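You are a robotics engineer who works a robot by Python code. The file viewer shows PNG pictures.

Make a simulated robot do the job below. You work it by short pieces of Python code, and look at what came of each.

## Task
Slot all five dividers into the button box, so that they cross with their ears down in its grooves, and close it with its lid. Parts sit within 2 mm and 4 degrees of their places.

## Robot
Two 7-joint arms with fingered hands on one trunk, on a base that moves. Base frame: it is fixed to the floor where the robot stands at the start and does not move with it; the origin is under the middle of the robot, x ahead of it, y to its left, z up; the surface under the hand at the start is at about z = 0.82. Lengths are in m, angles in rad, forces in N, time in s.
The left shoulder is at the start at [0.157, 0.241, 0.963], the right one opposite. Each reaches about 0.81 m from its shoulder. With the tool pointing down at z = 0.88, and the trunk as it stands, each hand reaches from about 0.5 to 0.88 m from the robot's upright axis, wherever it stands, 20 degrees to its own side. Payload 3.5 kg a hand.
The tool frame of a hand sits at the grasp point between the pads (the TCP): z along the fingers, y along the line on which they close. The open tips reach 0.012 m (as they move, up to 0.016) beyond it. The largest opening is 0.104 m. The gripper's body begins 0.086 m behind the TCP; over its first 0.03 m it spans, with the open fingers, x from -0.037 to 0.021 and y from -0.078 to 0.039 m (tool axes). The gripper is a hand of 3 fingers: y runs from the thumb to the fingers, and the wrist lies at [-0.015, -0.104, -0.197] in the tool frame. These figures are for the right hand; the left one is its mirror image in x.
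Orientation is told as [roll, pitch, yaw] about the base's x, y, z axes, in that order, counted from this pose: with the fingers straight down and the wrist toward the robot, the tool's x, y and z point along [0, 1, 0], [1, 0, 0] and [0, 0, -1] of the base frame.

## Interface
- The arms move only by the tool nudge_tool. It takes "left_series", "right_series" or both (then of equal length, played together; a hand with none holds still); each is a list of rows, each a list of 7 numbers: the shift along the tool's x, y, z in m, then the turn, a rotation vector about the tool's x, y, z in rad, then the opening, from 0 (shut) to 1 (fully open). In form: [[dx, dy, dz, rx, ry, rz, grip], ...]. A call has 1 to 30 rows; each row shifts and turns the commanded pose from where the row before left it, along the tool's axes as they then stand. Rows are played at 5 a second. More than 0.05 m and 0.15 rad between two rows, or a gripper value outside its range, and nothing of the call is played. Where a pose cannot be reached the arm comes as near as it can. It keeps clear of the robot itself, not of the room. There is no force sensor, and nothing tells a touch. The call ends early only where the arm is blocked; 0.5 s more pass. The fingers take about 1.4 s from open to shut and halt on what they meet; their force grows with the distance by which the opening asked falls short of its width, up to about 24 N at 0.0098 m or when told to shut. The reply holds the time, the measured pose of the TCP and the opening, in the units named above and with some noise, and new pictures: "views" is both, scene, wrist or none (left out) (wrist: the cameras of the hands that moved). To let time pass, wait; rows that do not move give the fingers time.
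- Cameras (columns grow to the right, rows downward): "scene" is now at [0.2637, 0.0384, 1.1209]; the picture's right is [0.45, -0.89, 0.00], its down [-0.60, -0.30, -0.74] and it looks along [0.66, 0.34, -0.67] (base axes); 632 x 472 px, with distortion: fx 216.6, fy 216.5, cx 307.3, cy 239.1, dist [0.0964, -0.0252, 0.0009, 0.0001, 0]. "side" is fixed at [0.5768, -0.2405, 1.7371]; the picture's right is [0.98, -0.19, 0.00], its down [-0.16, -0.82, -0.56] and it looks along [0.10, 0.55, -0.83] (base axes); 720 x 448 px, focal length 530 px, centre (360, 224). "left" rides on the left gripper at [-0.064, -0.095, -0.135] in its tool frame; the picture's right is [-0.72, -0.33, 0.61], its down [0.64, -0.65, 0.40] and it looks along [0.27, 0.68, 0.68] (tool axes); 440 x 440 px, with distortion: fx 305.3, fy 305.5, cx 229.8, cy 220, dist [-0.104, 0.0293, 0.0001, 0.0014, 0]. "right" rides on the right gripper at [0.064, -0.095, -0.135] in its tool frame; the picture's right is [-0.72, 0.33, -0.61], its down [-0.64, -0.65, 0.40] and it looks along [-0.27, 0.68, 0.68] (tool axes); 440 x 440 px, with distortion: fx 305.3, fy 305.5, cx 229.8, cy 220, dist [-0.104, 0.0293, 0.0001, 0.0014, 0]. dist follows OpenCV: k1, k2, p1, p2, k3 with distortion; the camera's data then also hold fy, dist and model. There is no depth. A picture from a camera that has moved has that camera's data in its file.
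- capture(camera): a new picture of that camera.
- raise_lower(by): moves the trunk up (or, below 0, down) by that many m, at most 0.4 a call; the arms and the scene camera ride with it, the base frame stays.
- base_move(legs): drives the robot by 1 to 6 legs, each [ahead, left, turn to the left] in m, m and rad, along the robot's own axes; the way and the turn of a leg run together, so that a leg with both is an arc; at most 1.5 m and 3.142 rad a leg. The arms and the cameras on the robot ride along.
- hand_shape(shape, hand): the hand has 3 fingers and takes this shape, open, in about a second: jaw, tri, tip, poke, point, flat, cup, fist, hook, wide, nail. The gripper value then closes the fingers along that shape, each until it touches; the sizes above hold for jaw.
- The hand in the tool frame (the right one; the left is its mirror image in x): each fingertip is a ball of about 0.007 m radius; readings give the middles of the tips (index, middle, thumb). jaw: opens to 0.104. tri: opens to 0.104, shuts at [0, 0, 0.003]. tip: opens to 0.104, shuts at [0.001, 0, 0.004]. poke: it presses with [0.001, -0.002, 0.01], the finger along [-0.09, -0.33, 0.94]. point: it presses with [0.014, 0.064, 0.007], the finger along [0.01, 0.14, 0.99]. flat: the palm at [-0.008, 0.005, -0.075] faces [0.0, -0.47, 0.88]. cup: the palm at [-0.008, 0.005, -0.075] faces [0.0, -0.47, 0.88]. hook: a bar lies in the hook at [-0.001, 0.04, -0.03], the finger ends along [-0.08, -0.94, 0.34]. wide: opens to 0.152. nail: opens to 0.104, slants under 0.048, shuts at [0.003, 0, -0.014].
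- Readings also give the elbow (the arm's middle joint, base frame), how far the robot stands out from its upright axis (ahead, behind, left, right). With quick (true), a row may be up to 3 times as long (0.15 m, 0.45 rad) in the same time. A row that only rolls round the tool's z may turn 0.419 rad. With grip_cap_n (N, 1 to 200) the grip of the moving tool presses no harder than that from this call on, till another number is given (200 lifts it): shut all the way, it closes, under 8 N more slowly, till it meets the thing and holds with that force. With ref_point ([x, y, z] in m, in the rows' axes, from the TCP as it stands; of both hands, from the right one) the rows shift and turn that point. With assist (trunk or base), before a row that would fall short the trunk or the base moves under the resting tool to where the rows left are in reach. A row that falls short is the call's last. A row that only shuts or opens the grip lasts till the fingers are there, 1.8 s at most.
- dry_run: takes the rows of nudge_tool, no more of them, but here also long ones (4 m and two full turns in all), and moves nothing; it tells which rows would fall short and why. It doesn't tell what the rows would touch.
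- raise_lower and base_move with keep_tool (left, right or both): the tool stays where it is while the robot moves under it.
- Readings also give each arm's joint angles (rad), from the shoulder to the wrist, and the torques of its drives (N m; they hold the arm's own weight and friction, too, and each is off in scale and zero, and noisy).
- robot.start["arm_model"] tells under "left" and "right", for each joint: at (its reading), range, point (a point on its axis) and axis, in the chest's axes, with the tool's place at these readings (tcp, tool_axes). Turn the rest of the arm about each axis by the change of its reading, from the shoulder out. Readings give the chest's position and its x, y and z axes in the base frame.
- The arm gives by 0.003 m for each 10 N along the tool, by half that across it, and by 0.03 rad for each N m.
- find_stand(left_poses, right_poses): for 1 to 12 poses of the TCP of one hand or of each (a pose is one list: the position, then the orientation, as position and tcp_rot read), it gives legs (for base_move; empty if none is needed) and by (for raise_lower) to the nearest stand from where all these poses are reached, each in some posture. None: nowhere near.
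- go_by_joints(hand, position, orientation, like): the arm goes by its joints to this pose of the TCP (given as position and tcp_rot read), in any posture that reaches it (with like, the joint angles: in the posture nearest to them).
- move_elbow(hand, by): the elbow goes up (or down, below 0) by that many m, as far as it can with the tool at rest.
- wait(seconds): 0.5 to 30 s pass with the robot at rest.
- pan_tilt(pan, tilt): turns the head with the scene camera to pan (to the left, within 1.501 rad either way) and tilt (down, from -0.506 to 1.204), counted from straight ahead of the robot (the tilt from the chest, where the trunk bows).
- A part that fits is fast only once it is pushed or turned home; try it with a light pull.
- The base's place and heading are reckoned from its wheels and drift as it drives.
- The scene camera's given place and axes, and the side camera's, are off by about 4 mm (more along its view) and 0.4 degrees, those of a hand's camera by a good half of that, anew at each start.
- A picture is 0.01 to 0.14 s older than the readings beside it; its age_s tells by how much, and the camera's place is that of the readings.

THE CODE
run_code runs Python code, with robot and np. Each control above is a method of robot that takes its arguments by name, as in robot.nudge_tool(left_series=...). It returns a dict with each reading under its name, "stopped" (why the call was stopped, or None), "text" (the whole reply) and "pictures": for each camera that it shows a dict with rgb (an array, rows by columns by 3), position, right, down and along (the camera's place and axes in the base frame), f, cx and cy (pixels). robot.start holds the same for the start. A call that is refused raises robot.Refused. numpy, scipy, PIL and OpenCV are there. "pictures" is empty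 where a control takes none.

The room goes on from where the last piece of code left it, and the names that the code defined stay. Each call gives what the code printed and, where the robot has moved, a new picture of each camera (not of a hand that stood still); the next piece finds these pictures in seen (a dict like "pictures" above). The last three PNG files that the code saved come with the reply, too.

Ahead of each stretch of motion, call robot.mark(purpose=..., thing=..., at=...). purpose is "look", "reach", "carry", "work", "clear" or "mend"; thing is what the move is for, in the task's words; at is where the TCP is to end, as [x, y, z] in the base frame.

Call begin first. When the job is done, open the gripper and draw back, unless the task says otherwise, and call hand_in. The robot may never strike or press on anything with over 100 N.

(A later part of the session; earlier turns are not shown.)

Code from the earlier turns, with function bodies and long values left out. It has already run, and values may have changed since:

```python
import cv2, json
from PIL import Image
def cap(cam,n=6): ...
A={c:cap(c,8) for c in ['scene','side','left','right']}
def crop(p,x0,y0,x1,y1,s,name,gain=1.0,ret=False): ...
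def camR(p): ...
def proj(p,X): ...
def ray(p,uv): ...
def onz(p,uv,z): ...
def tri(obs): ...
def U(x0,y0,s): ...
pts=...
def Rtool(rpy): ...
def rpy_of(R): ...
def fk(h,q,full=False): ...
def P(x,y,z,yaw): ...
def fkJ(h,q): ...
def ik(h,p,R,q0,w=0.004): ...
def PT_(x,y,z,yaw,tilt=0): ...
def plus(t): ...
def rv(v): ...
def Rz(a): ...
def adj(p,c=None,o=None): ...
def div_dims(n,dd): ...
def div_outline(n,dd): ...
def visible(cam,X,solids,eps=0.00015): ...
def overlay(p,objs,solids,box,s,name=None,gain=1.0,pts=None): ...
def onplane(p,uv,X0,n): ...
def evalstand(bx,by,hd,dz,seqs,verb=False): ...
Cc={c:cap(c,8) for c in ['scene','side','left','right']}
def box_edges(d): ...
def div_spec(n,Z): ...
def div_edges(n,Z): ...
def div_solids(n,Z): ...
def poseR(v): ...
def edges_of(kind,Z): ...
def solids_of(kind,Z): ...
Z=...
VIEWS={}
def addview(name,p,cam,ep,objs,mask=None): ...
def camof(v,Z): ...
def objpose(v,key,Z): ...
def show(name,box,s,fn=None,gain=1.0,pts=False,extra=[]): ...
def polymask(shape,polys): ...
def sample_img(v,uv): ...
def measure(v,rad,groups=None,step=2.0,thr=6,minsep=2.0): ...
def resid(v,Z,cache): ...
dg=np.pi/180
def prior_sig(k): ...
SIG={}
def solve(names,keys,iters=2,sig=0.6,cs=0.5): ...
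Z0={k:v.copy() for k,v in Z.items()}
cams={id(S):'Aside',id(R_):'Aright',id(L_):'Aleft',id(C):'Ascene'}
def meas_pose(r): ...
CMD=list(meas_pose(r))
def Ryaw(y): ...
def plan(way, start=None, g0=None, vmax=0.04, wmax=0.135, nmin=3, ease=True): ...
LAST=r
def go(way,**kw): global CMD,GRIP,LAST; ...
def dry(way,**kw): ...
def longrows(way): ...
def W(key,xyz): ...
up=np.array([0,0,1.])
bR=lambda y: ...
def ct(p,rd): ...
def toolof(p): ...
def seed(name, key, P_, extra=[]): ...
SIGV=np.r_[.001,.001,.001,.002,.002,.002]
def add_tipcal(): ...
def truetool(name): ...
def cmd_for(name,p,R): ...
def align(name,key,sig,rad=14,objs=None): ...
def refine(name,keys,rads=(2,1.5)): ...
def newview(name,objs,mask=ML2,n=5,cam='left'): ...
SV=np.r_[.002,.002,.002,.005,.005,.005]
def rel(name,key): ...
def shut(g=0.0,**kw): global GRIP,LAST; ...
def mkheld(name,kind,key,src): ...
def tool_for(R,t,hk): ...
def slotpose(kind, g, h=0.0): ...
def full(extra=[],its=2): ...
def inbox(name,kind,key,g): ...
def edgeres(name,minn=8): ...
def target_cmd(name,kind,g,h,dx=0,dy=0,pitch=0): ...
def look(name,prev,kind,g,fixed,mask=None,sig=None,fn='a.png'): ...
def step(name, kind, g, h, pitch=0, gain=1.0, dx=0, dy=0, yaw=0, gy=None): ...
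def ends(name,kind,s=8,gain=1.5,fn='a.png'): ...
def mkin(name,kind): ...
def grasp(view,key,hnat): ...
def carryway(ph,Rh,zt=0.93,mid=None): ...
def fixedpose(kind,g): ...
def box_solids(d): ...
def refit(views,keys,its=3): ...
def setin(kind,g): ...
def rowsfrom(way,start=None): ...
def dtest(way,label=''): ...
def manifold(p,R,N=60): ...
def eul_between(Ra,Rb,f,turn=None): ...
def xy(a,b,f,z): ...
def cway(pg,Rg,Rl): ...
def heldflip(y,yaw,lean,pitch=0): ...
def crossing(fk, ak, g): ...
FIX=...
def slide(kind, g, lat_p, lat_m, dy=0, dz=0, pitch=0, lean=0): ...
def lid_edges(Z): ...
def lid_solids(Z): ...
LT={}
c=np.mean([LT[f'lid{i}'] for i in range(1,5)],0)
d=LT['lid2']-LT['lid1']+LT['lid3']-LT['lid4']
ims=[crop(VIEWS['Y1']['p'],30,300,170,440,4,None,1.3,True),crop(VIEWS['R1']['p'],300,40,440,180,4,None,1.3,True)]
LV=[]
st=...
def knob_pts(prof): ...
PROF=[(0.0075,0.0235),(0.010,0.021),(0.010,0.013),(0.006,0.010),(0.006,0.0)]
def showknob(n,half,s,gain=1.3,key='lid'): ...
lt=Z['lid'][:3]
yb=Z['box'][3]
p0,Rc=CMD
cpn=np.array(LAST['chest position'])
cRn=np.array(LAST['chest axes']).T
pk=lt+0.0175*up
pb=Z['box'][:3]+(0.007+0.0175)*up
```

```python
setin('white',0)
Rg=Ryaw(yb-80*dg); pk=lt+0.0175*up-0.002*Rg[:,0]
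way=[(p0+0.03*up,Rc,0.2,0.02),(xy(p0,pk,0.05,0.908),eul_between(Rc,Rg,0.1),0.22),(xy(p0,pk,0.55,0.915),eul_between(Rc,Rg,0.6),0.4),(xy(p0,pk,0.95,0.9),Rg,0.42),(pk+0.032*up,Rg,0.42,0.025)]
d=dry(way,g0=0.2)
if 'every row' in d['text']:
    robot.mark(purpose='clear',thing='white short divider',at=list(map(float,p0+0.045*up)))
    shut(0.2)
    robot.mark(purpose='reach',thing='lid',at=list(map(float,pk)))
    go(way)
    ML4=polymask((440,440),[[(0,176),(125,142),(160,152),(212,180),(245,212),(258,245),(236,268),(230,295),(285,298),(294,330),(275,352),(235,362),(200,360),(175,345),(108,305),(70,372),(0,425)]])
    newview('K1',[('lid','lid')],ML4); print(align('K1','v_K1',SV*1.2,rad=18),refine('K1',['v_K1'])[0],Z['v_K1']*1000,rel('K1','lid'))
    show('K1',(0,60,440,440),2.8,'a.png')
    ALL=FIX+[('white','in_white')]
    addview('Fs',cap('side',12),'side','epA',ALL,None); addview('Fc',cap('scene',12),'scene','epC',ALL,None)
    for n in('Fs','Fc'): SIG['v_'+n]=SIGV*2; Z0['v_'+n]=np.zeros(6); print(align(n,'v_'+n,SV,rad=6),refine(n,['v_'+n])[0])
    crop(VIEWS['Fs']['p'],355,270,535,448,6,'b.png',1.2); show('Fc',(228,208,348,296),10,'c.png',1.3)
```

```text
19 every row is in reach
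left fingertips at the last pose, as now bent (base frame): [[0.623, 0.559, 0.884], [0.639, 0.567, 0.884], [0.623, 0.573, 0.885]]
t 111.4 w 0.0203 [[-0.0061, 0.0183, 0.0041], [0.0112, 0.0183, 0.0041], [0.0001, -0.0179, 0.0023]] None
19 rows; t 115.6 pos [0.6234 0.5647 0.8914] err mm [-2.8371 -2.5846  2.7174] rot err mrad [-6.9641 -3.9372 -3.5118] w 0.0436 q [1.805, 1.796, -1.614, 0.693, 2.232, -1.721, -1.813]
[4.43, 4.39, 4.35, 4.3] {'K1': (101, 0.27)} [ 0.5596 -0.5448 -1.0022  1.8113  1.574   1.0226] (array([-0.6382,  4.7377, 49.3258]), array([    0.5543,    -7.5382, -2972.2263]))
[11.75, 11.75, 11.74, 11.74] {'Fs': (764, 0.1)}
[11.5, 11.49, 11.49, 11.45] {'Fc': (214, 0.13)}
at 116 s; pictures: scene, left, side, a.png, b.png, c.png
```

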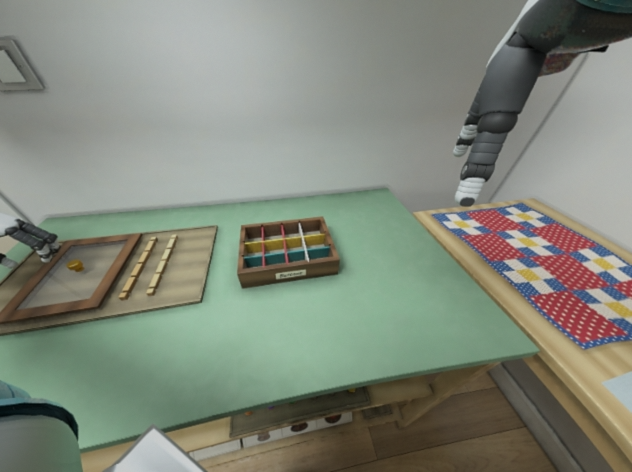

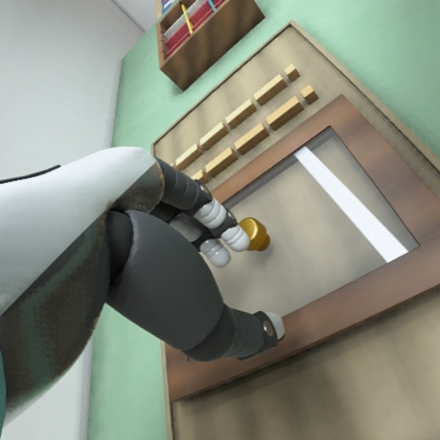

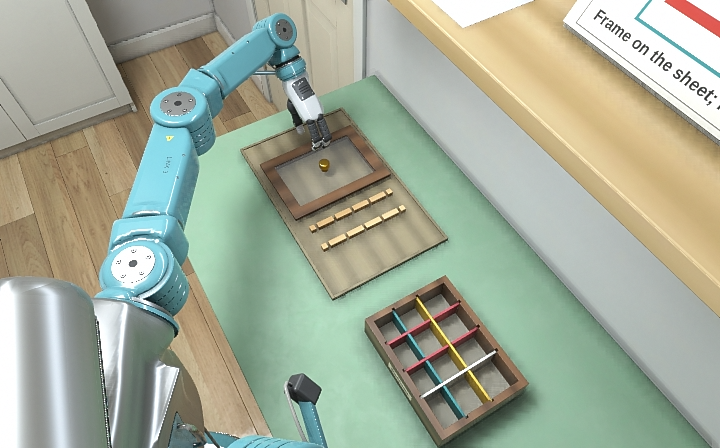

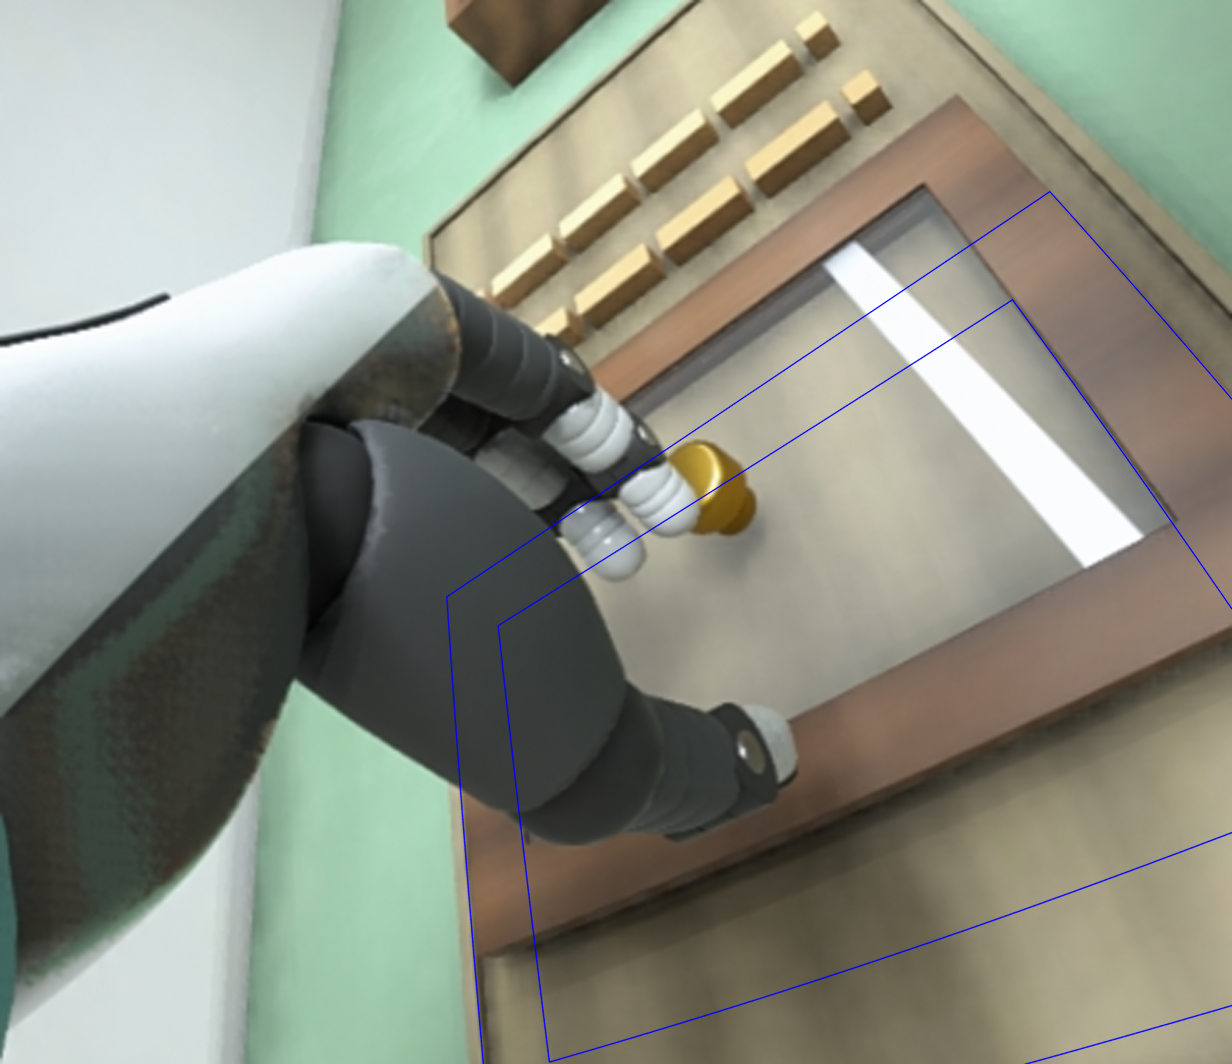

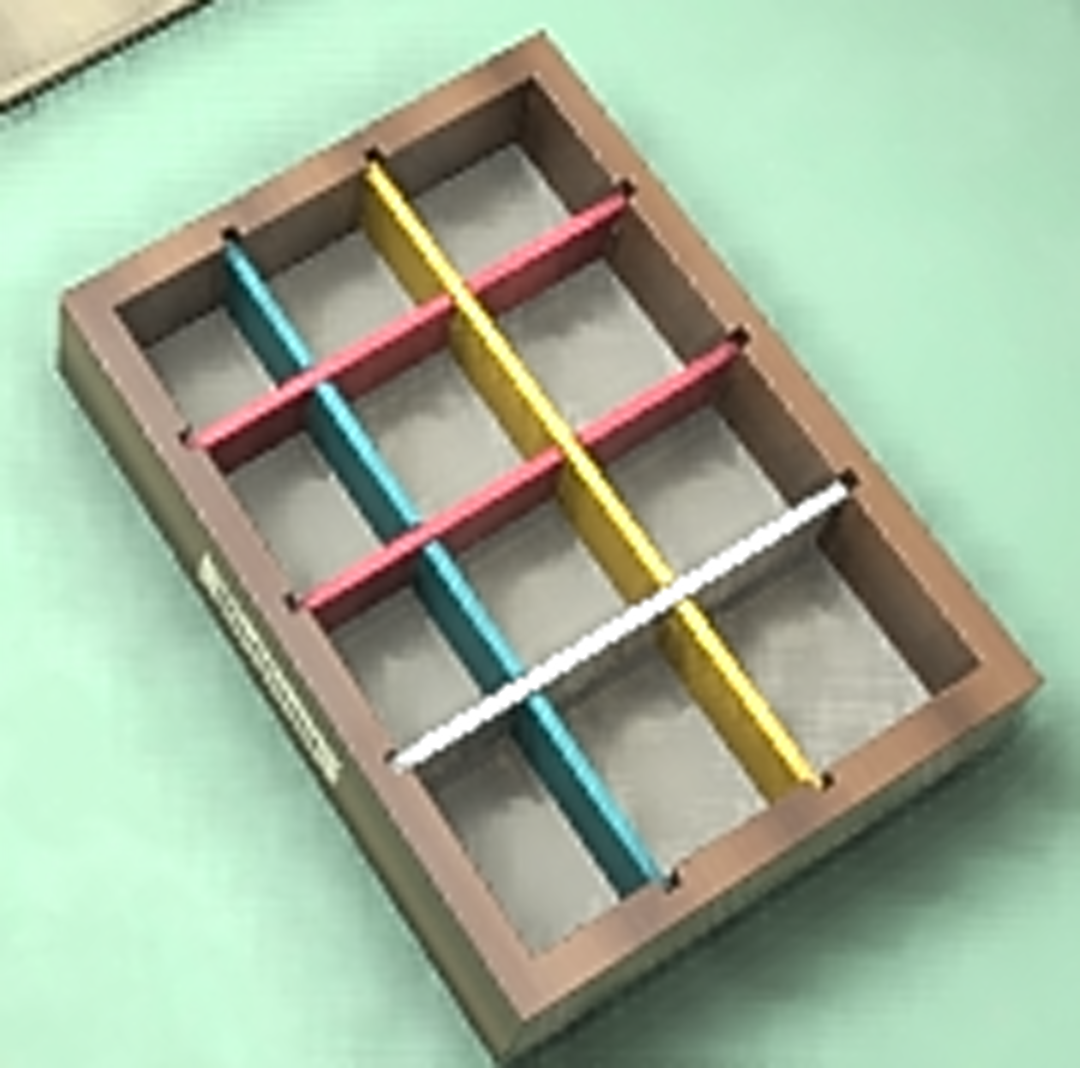

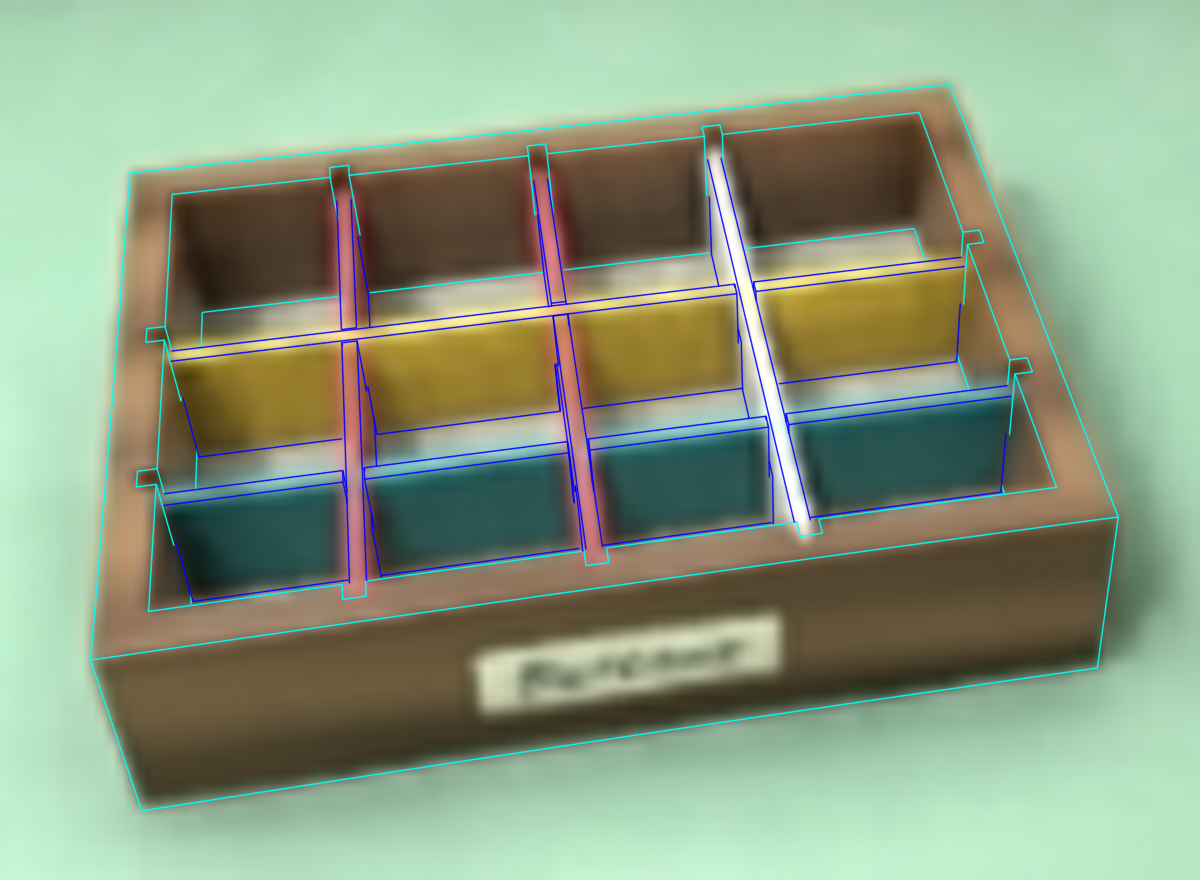

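```python
import inspect
ps=camof(VIEWS['Fs'],Z)
Cn=np.array([onz(ps,np.array(u,float),0.8392) for u in [(260,164),(349,126),(391,174),(296,218)]])
print(Cn, Cn.mean(0), [np.linalg.norm(Cn[i]-Cn[(i+1)%4]) for i in range(4)])
d=(Cn[1]-Cn[0])+(Cn[2]-Cn[3]); print('long dir',np.arctan2(d[1],d[0]))
print(VIEWS['Fs']['objs'],VIEWS['Fc']['objs'],VIEWS['K1']['objs'])
crop(VIEWS['Fs']['p'],220,90,440,260,5,'a.png',1.0)
crop(VIEWS['K1']['p'],0,0,440,440,2,'b.png',1.0)
crop(VIEWS['Fc']['p'],0,170,220,360,5,'c.png',1.0)
```

```text
[[0.5102 0.5554 0.8392]
 [0.7247 0.6322 0.8392]
 [0.7889 0.4721 0.8392]
 [0.5705 0.3952 0.8392]] [0.6486 0.5137 0.8392] [np.float64(0.2278132526523165), np.float64(0.17251581763988513), np.float64(0.23149538709735937), np.float64(0.17113991409674592)]
long dir 0.3413184853961717
[('box', 'box'), ('teal', 'in_teal'), ('red2', 'in_red2'), ('red1', 'in_red1'), ('yellow', 'in_yellow'), ('white', 'in_white')] [('box', 'box'), ('teal', 'in_teal'), ('red2', 'in_red2'), ('red1', 'in_red1'), ('yellow', 'in_yellow'), ('white', 'in_white')] [('lid', 'lid')]
at 116 s; pictures: a.png, b.png, c.png
```

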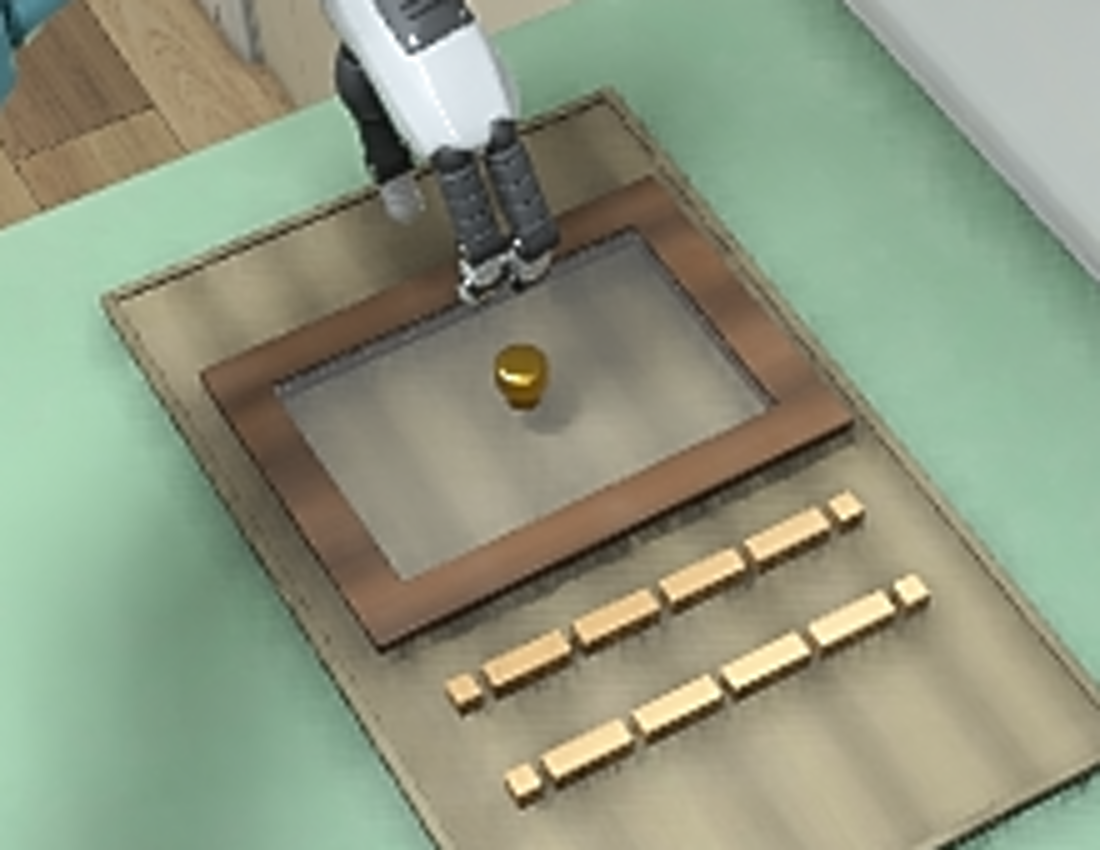

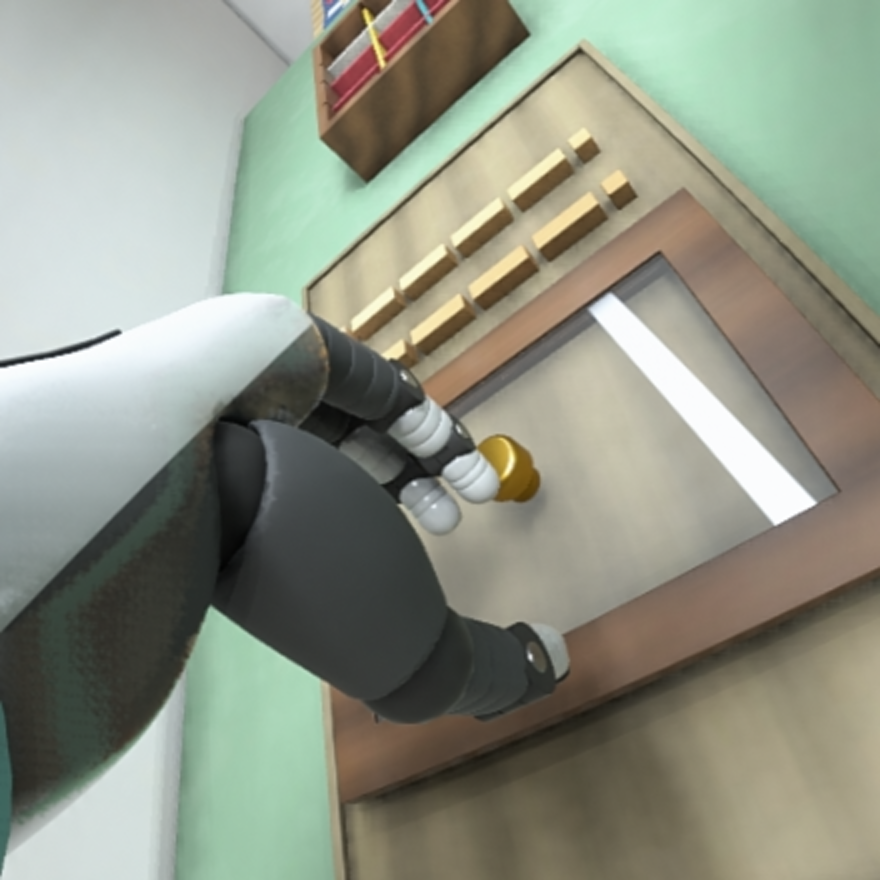

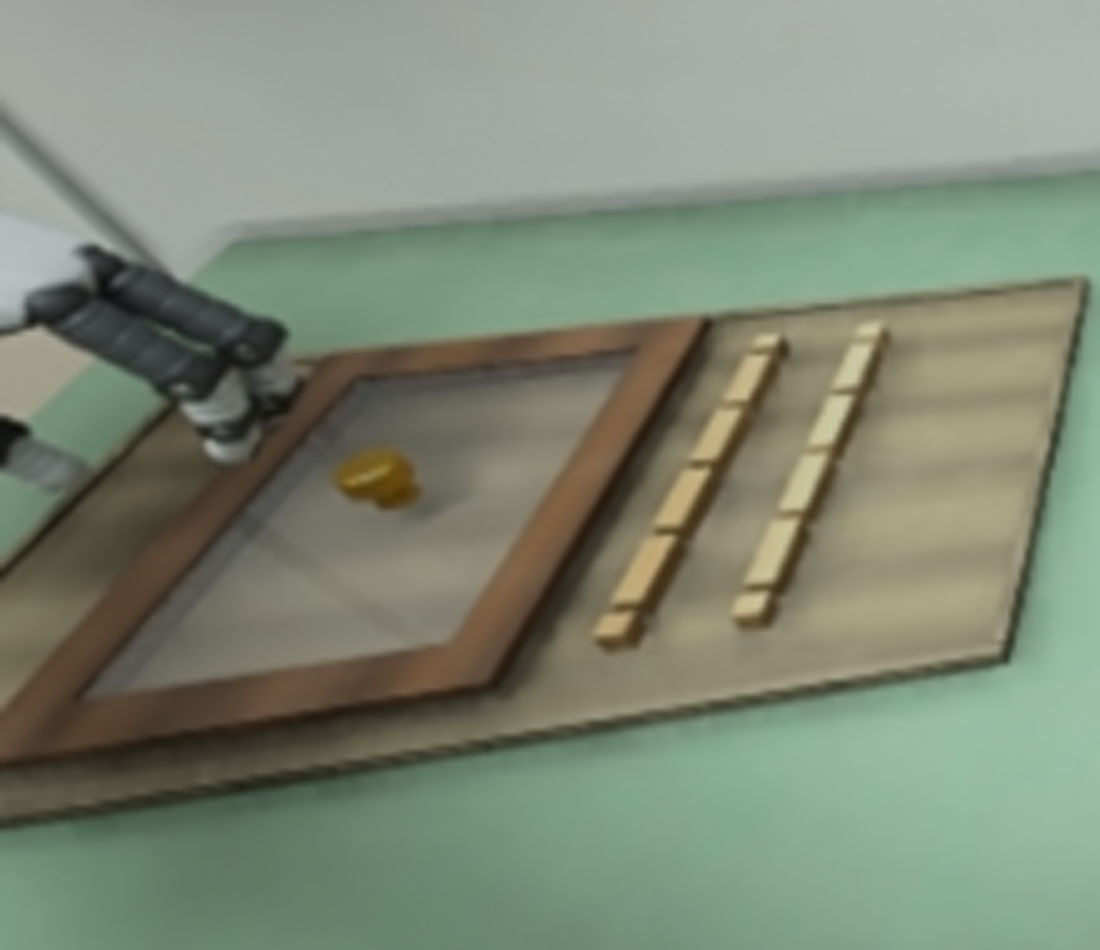

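```python
Z['lid_old']=Z['lid'].copy()
Z['lid']=np.array([0.6486,0.5137,0.8392,0.3413+np.pi/2,0,0]); Z0['lid']=Z['lid'].copy()
print(SIG.get('lid'))
for n in('Fs','Fc'):
    VIEWS[n]['objs']=ALL+[('lid','lid')]
Z['v_K1']=np.zeros(6)
print(align('Fs','lid',[0.003,0.003,0.0001,0.01],rad=6,objs=[('lid','lid')]),Z['lid'])
Z0['lid']=Z['lid'].copy()
print(align('K1','v_K1',SV,rad=14),Z['v_K1'])
for rad in(2,1.5):
    for n in('Fs','Fc','K1'): measure(VIEWS[n],rad,minsep=1.5)
    st,cov=solve(['Fs','Fc','K1'],['lid','v_K1'],cs=rad/3)
print(st,cov,Z['lid'],Z['v_K1'])
show('Fs',(220,90,440,260),5,'a.png'); show('K1',(0,0,440,440),2,'b.png'); 
Image.fromarray(np.hstack([showknob('Fs',25,8),showknob('Fc',25,8),showknob('K1',50,4)])).save('c.png')
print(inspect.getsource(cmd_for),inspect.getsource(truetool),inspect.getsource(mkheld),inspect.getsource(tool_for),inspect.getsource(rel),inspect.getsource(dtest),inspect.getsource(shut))
```

```text
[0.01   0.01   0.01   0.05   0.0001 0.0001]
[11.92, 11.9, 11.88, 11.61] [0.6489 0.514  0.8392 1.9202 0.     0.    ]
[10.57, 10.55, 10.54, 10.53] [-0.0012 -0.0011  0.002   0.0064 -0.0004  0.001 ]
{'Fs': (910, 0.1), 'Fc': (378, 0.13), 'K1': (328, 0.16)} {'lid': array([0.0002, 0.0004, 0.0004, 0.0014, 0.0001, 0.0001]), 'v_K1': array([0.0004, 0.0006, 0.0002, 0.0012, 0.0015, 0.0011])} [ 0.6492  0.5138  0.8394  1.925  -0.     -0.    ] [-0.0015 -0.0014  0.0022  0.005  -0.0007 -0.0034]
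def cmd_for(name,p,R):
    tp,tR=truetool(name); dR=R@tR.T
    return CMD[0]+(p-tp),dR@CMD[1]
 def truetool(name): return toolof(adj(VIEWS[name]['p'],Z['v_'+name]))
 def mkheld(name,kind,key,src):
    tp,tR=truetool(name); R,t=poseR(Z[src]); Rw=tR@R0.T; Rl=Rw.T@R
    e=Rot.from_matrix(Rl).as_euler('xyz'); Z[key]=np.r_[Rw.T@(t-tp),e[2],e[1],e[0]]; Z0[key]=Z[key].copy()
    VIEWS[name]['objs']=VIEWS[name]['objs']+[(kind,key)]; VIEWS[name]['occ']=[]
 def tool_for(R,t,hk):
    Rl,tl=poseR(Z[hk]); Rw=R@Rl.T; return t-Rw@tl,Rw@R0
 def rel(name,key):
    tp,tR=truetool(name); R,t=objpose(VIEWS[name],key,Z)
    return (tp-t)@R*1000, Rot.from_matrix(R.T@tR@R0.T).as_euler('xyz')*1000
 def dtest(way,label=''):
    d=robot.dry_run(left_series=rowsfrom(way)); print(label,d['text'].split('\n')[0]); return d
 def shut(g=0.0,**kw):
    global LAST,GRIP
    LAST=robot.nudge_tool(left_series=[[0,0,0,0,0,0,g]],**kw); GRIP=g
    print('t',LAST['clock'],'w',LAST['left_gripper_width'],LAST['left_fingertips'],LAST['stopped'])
at 116 s; pictures: a.png, b.png, c.png
```

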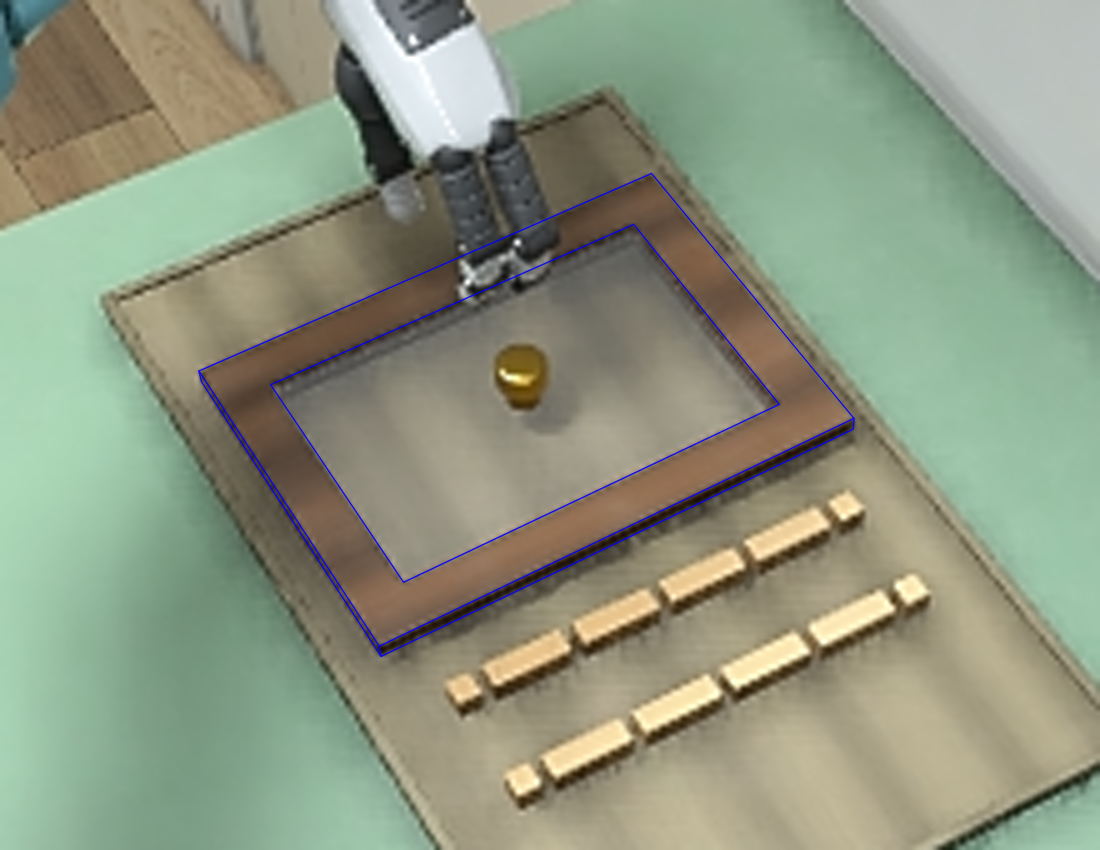

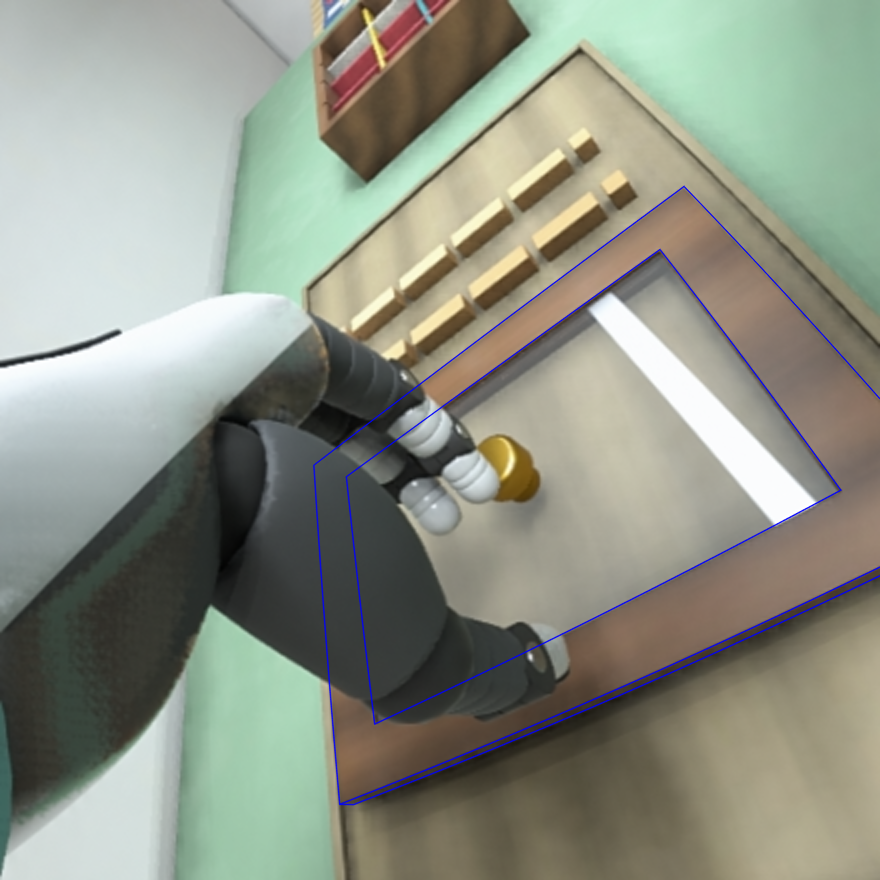

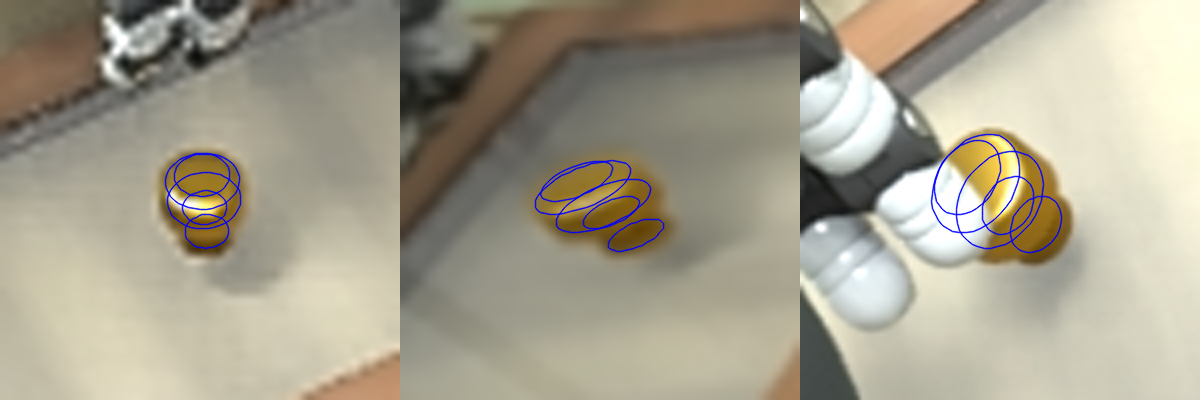

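```python
tp,tR=truetool('K1'); mp,mR=meas_pose(LAST)
print('true',tp,'meas',mp,'cmd',CMD[0], rpy_of(tR), rpy_of(CMD[1]))
yg=Z['lid'][3]-np.pi/2-80*dg
Rg=Ryaw(yg); pg=Z['lid'][:3]+np.array([0,0,0.0175])-0.002*Rg[:,0]
print(pg,yg)
ph=pg+np.array([0,0,0.026])+(CMD[0]-tp)*0.4
way=[(ph,Rg,0.42,0.025)]
dtest(way+[(pg,Rg,0.42)],'approach')
robot.mark(purpose='reach',thing='lid',at=[float(x) for x in pg])
go(way)
newview('K2',[('lid','lid')],ML4)
print(align('K2','v_K2',SV,rad=14)); print(refine('K2',['v_K2']),Z['v_K2']); print(rel('K2','lid'), truetool('K2')[0]-pg)
show('K2',(0,0,440,440),2,'b.png')
```

```text
true [0.6271 0.5634 0.8883] meas [0.6234 0.5647 0.8914] cmd [0.6262 0.5673 0.8887] [-0.002  -0.0125 -1.0573] [ 0.      0.     -1.0545]
[0.6474 0.5128 0.8569] -1.0420973112630005
approach every row is in reach
5 rows; t 117.0 pos [0.6446 0.5115 0.8802] err mm [-2.4905 -2.8121 -2.8797] rot err mrad [2.2312 0.1477 2.0963] w 0.0436 q [1.819, 1.916, -1.627, 1.1, 2.232, -1.527, -1.58]
[8.18, 8.17, 8.1, 8.07]
({'K2': (244, 0.12)}, {'v_K2': array([0.0004, 0.0002, 0.0001, 0.0011, 0.0015, 0.0006])}) [-0.0005  0.0077 -0.0037  0.0008  0.0026 -0.0001]
(array([10.5719,  2.5743, 39.419 ]), array([   -1.0133,     0.2153, -2965.7062])) [-0.0044  0.01    0.0219]
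at 117 s; pictures: scene, left, side, b.png
```

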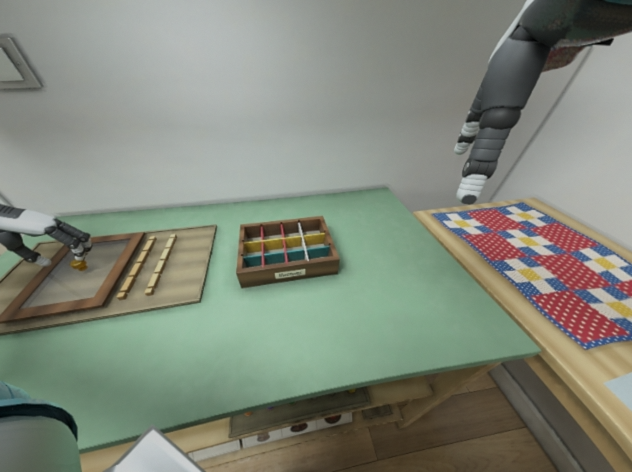

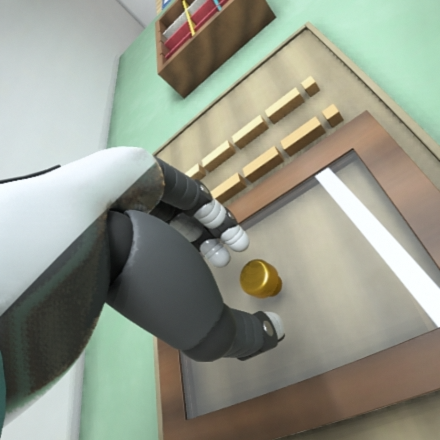

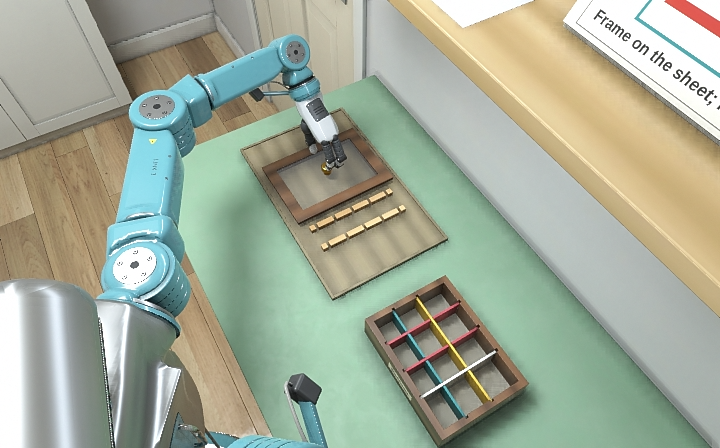

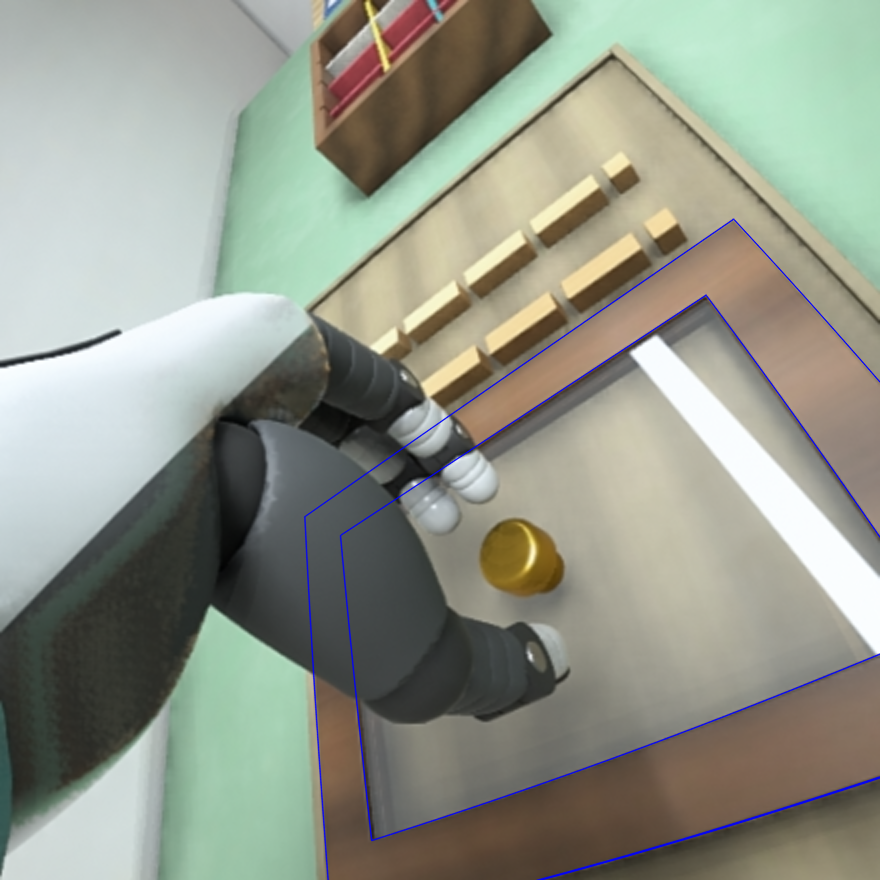

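```python
def lidnow(tag):
    addview(tag,cap('side',3),'side','epA',ALL+[('lid','lid')],VIEWS['Fs']['mask']); Z['v_'+tag]=Z['v_Fs'].copy()
    print(align(tag,'lid',[0.008,0.008,0.0001,0.02],rad=10,objs=[('lid','lid')]),Z['lid'])
    Z0['lid']=Z['lid'].copy(); st,cov=refine(tag,['lid']); print(tag,st,Z['lid'])
Z['lid_1']=Z['lid'].copy()
lidnow('G1'); 
r=robot.wait(seconds=1.0); print(r['clock'],r['left_position'] if 'left_position' in r else r['text'])
lidnow('G2')
show('G1',(220,90,440,260),5,'a.png'); show('G2',(220,90,440,260),5,'b.png')
```

```text
[11.64, 11.63, 11.62, 11.62] [ 0.6528  0.5042  0.8394  1.9246 -0.     -0.    ]
G1 {'G1': (911, 0.1)} [ 0.6529  0.5034  0.8398  1.9258 -0.     -0.    ]
118.0 [0.645, 0.5113, 0.8804]
[12.0, 12.0, 12.0, 12.0] [ 0.6526  0.5037  0.8398  1.9258 -0.     -0.    ]
G2 {'G2': (912, 0.11)} [ 0.6529  0.5035  0.8395  1.9255 -0.     -0.    ]
at 118 s; pictures: scene, side, a.png, b.png
```

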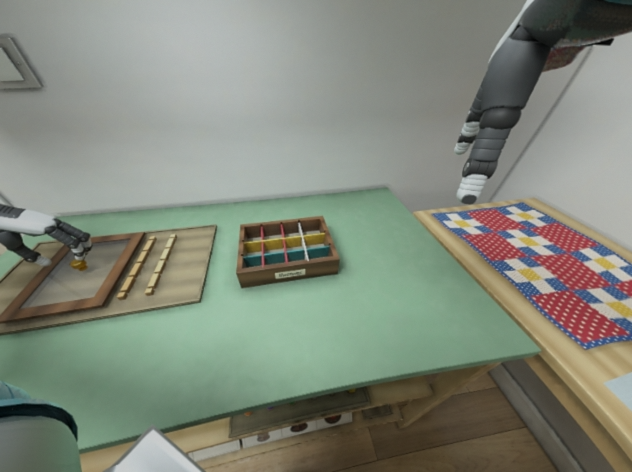

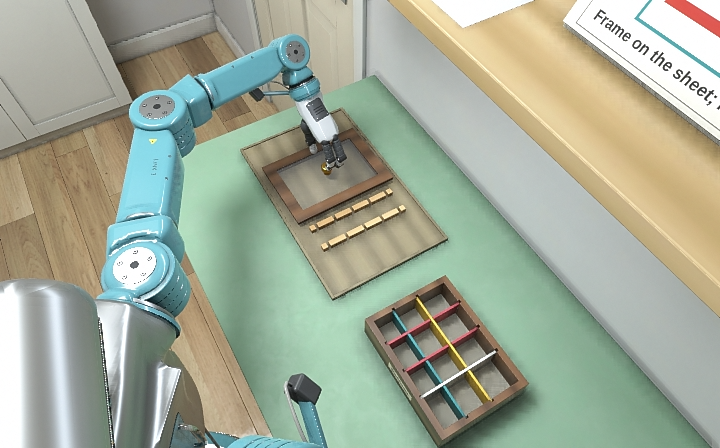

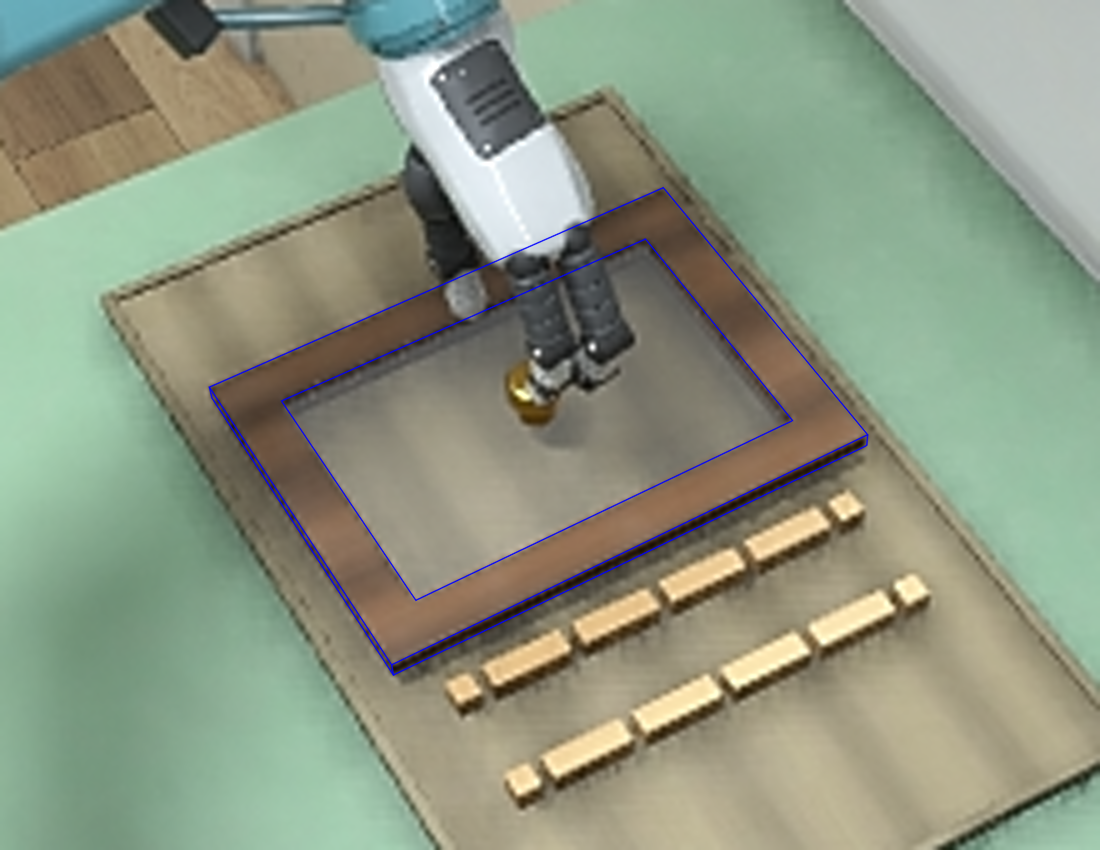

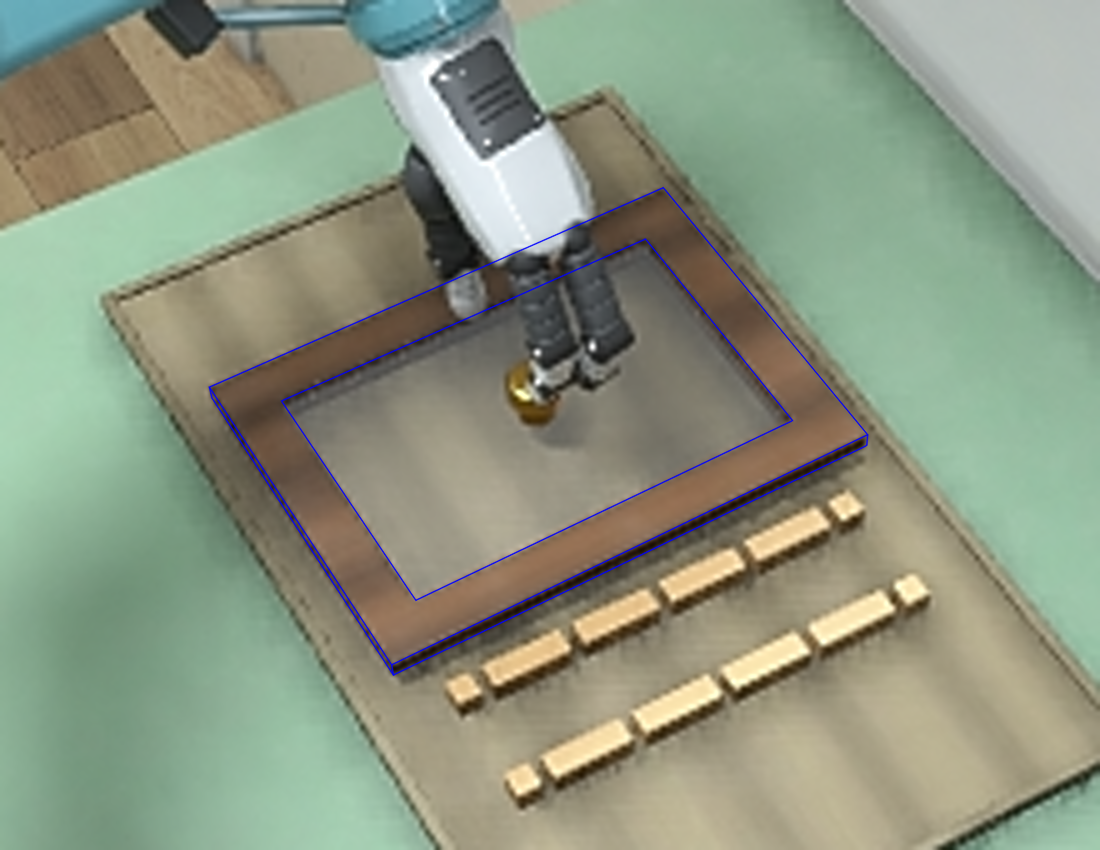

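```python
newview('K3',[('lid','lid')],ML4)
print(align('K3','v_K3',SV,rad=14)); print(refine('K3',['v_K3']),Z['v_K3']); 
yg=Z['lid'][3]-np.pi/2-80*dg
Rg=Ryaw(yg); pg=Z['lid'][:3]+np.array([0,0,0.0175])-0.002*Rg[:,0]
print(rel('K3','lid'), truetool('K3')[0]-pg)
pc,Rc=cmd_for('K3',pg,Rg); print(pc,rpy_of(Rc),CMD[0])
mid=pc+np.array([0,0,0.015]); mid[:2]=0.25*CMD[0][:2]+0.75*pc[:2]
way=[(mid,Rc,0.42,0.012),(pc,Rc,0.42,0.010)]
robot.mark(purpose='reach',thing='lid',at=[float(x) for x in pg])
go(way)
newview('K4',[('lid','lid')],ML4)
print(align('K4','v_K4',SV,rad=14)); print(refine('K4',['v_K4']),Z['v_K4']); print(rel('K4','lid'), (truetool('K4')[0]-pg)@Rg*1000)
show('K4',(0,0,440,440),2,'b.png')
```

```text
[10.76, 10.65, 10.59, 10.45]
({'K3': (242, 0.09)}, {'v_K3': array([0.0004, 0.0002, 0.0001, 0.0011, 0.0015, 0.0006])}) [-0.002  -0.0001  0.0026  0.0034 -0.0002 -0.0012]
(array([10.5068,  2.4609, 39.6825]), array([   -0.9806,    -5.4383, -2966.7777])) [-0.0042  0.01    0.0222]
[0.6513 0.5043 0.8609] [ 0.001   0.0054 -1.0424] [0.6471 0.5143 0.8831]
5 rows; t 119.5 pos [0.6501 0.5033 0.8597] err mm [-1.2215 -1.0048 -1.1972] rot err mrad [ 1.8757 -0.1071  2.3675] w 0.0436 q [1.824, 1.916, -1.703, 1.145, 2.255, -1.447, -1.585]
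[11.57, 11.56, 11.55, 11.53]
({'K4': (276, 0.1)}, {'v_K4': array([0.0003, 0.0002, 0.0001, 0.001 , 0.0013, 0.0005])}) [-0.0023 -0.0002  0.0006  0.0031  0.0015 -0.0011]
(array([-0.289 ,  1.0267, 19.2886]), array([    0.9746,     4.4878, -2967.5484])) [ 0.9384  0.1064 -1.7886]
at 119 s; pictures: scene, left, side, b.png
```

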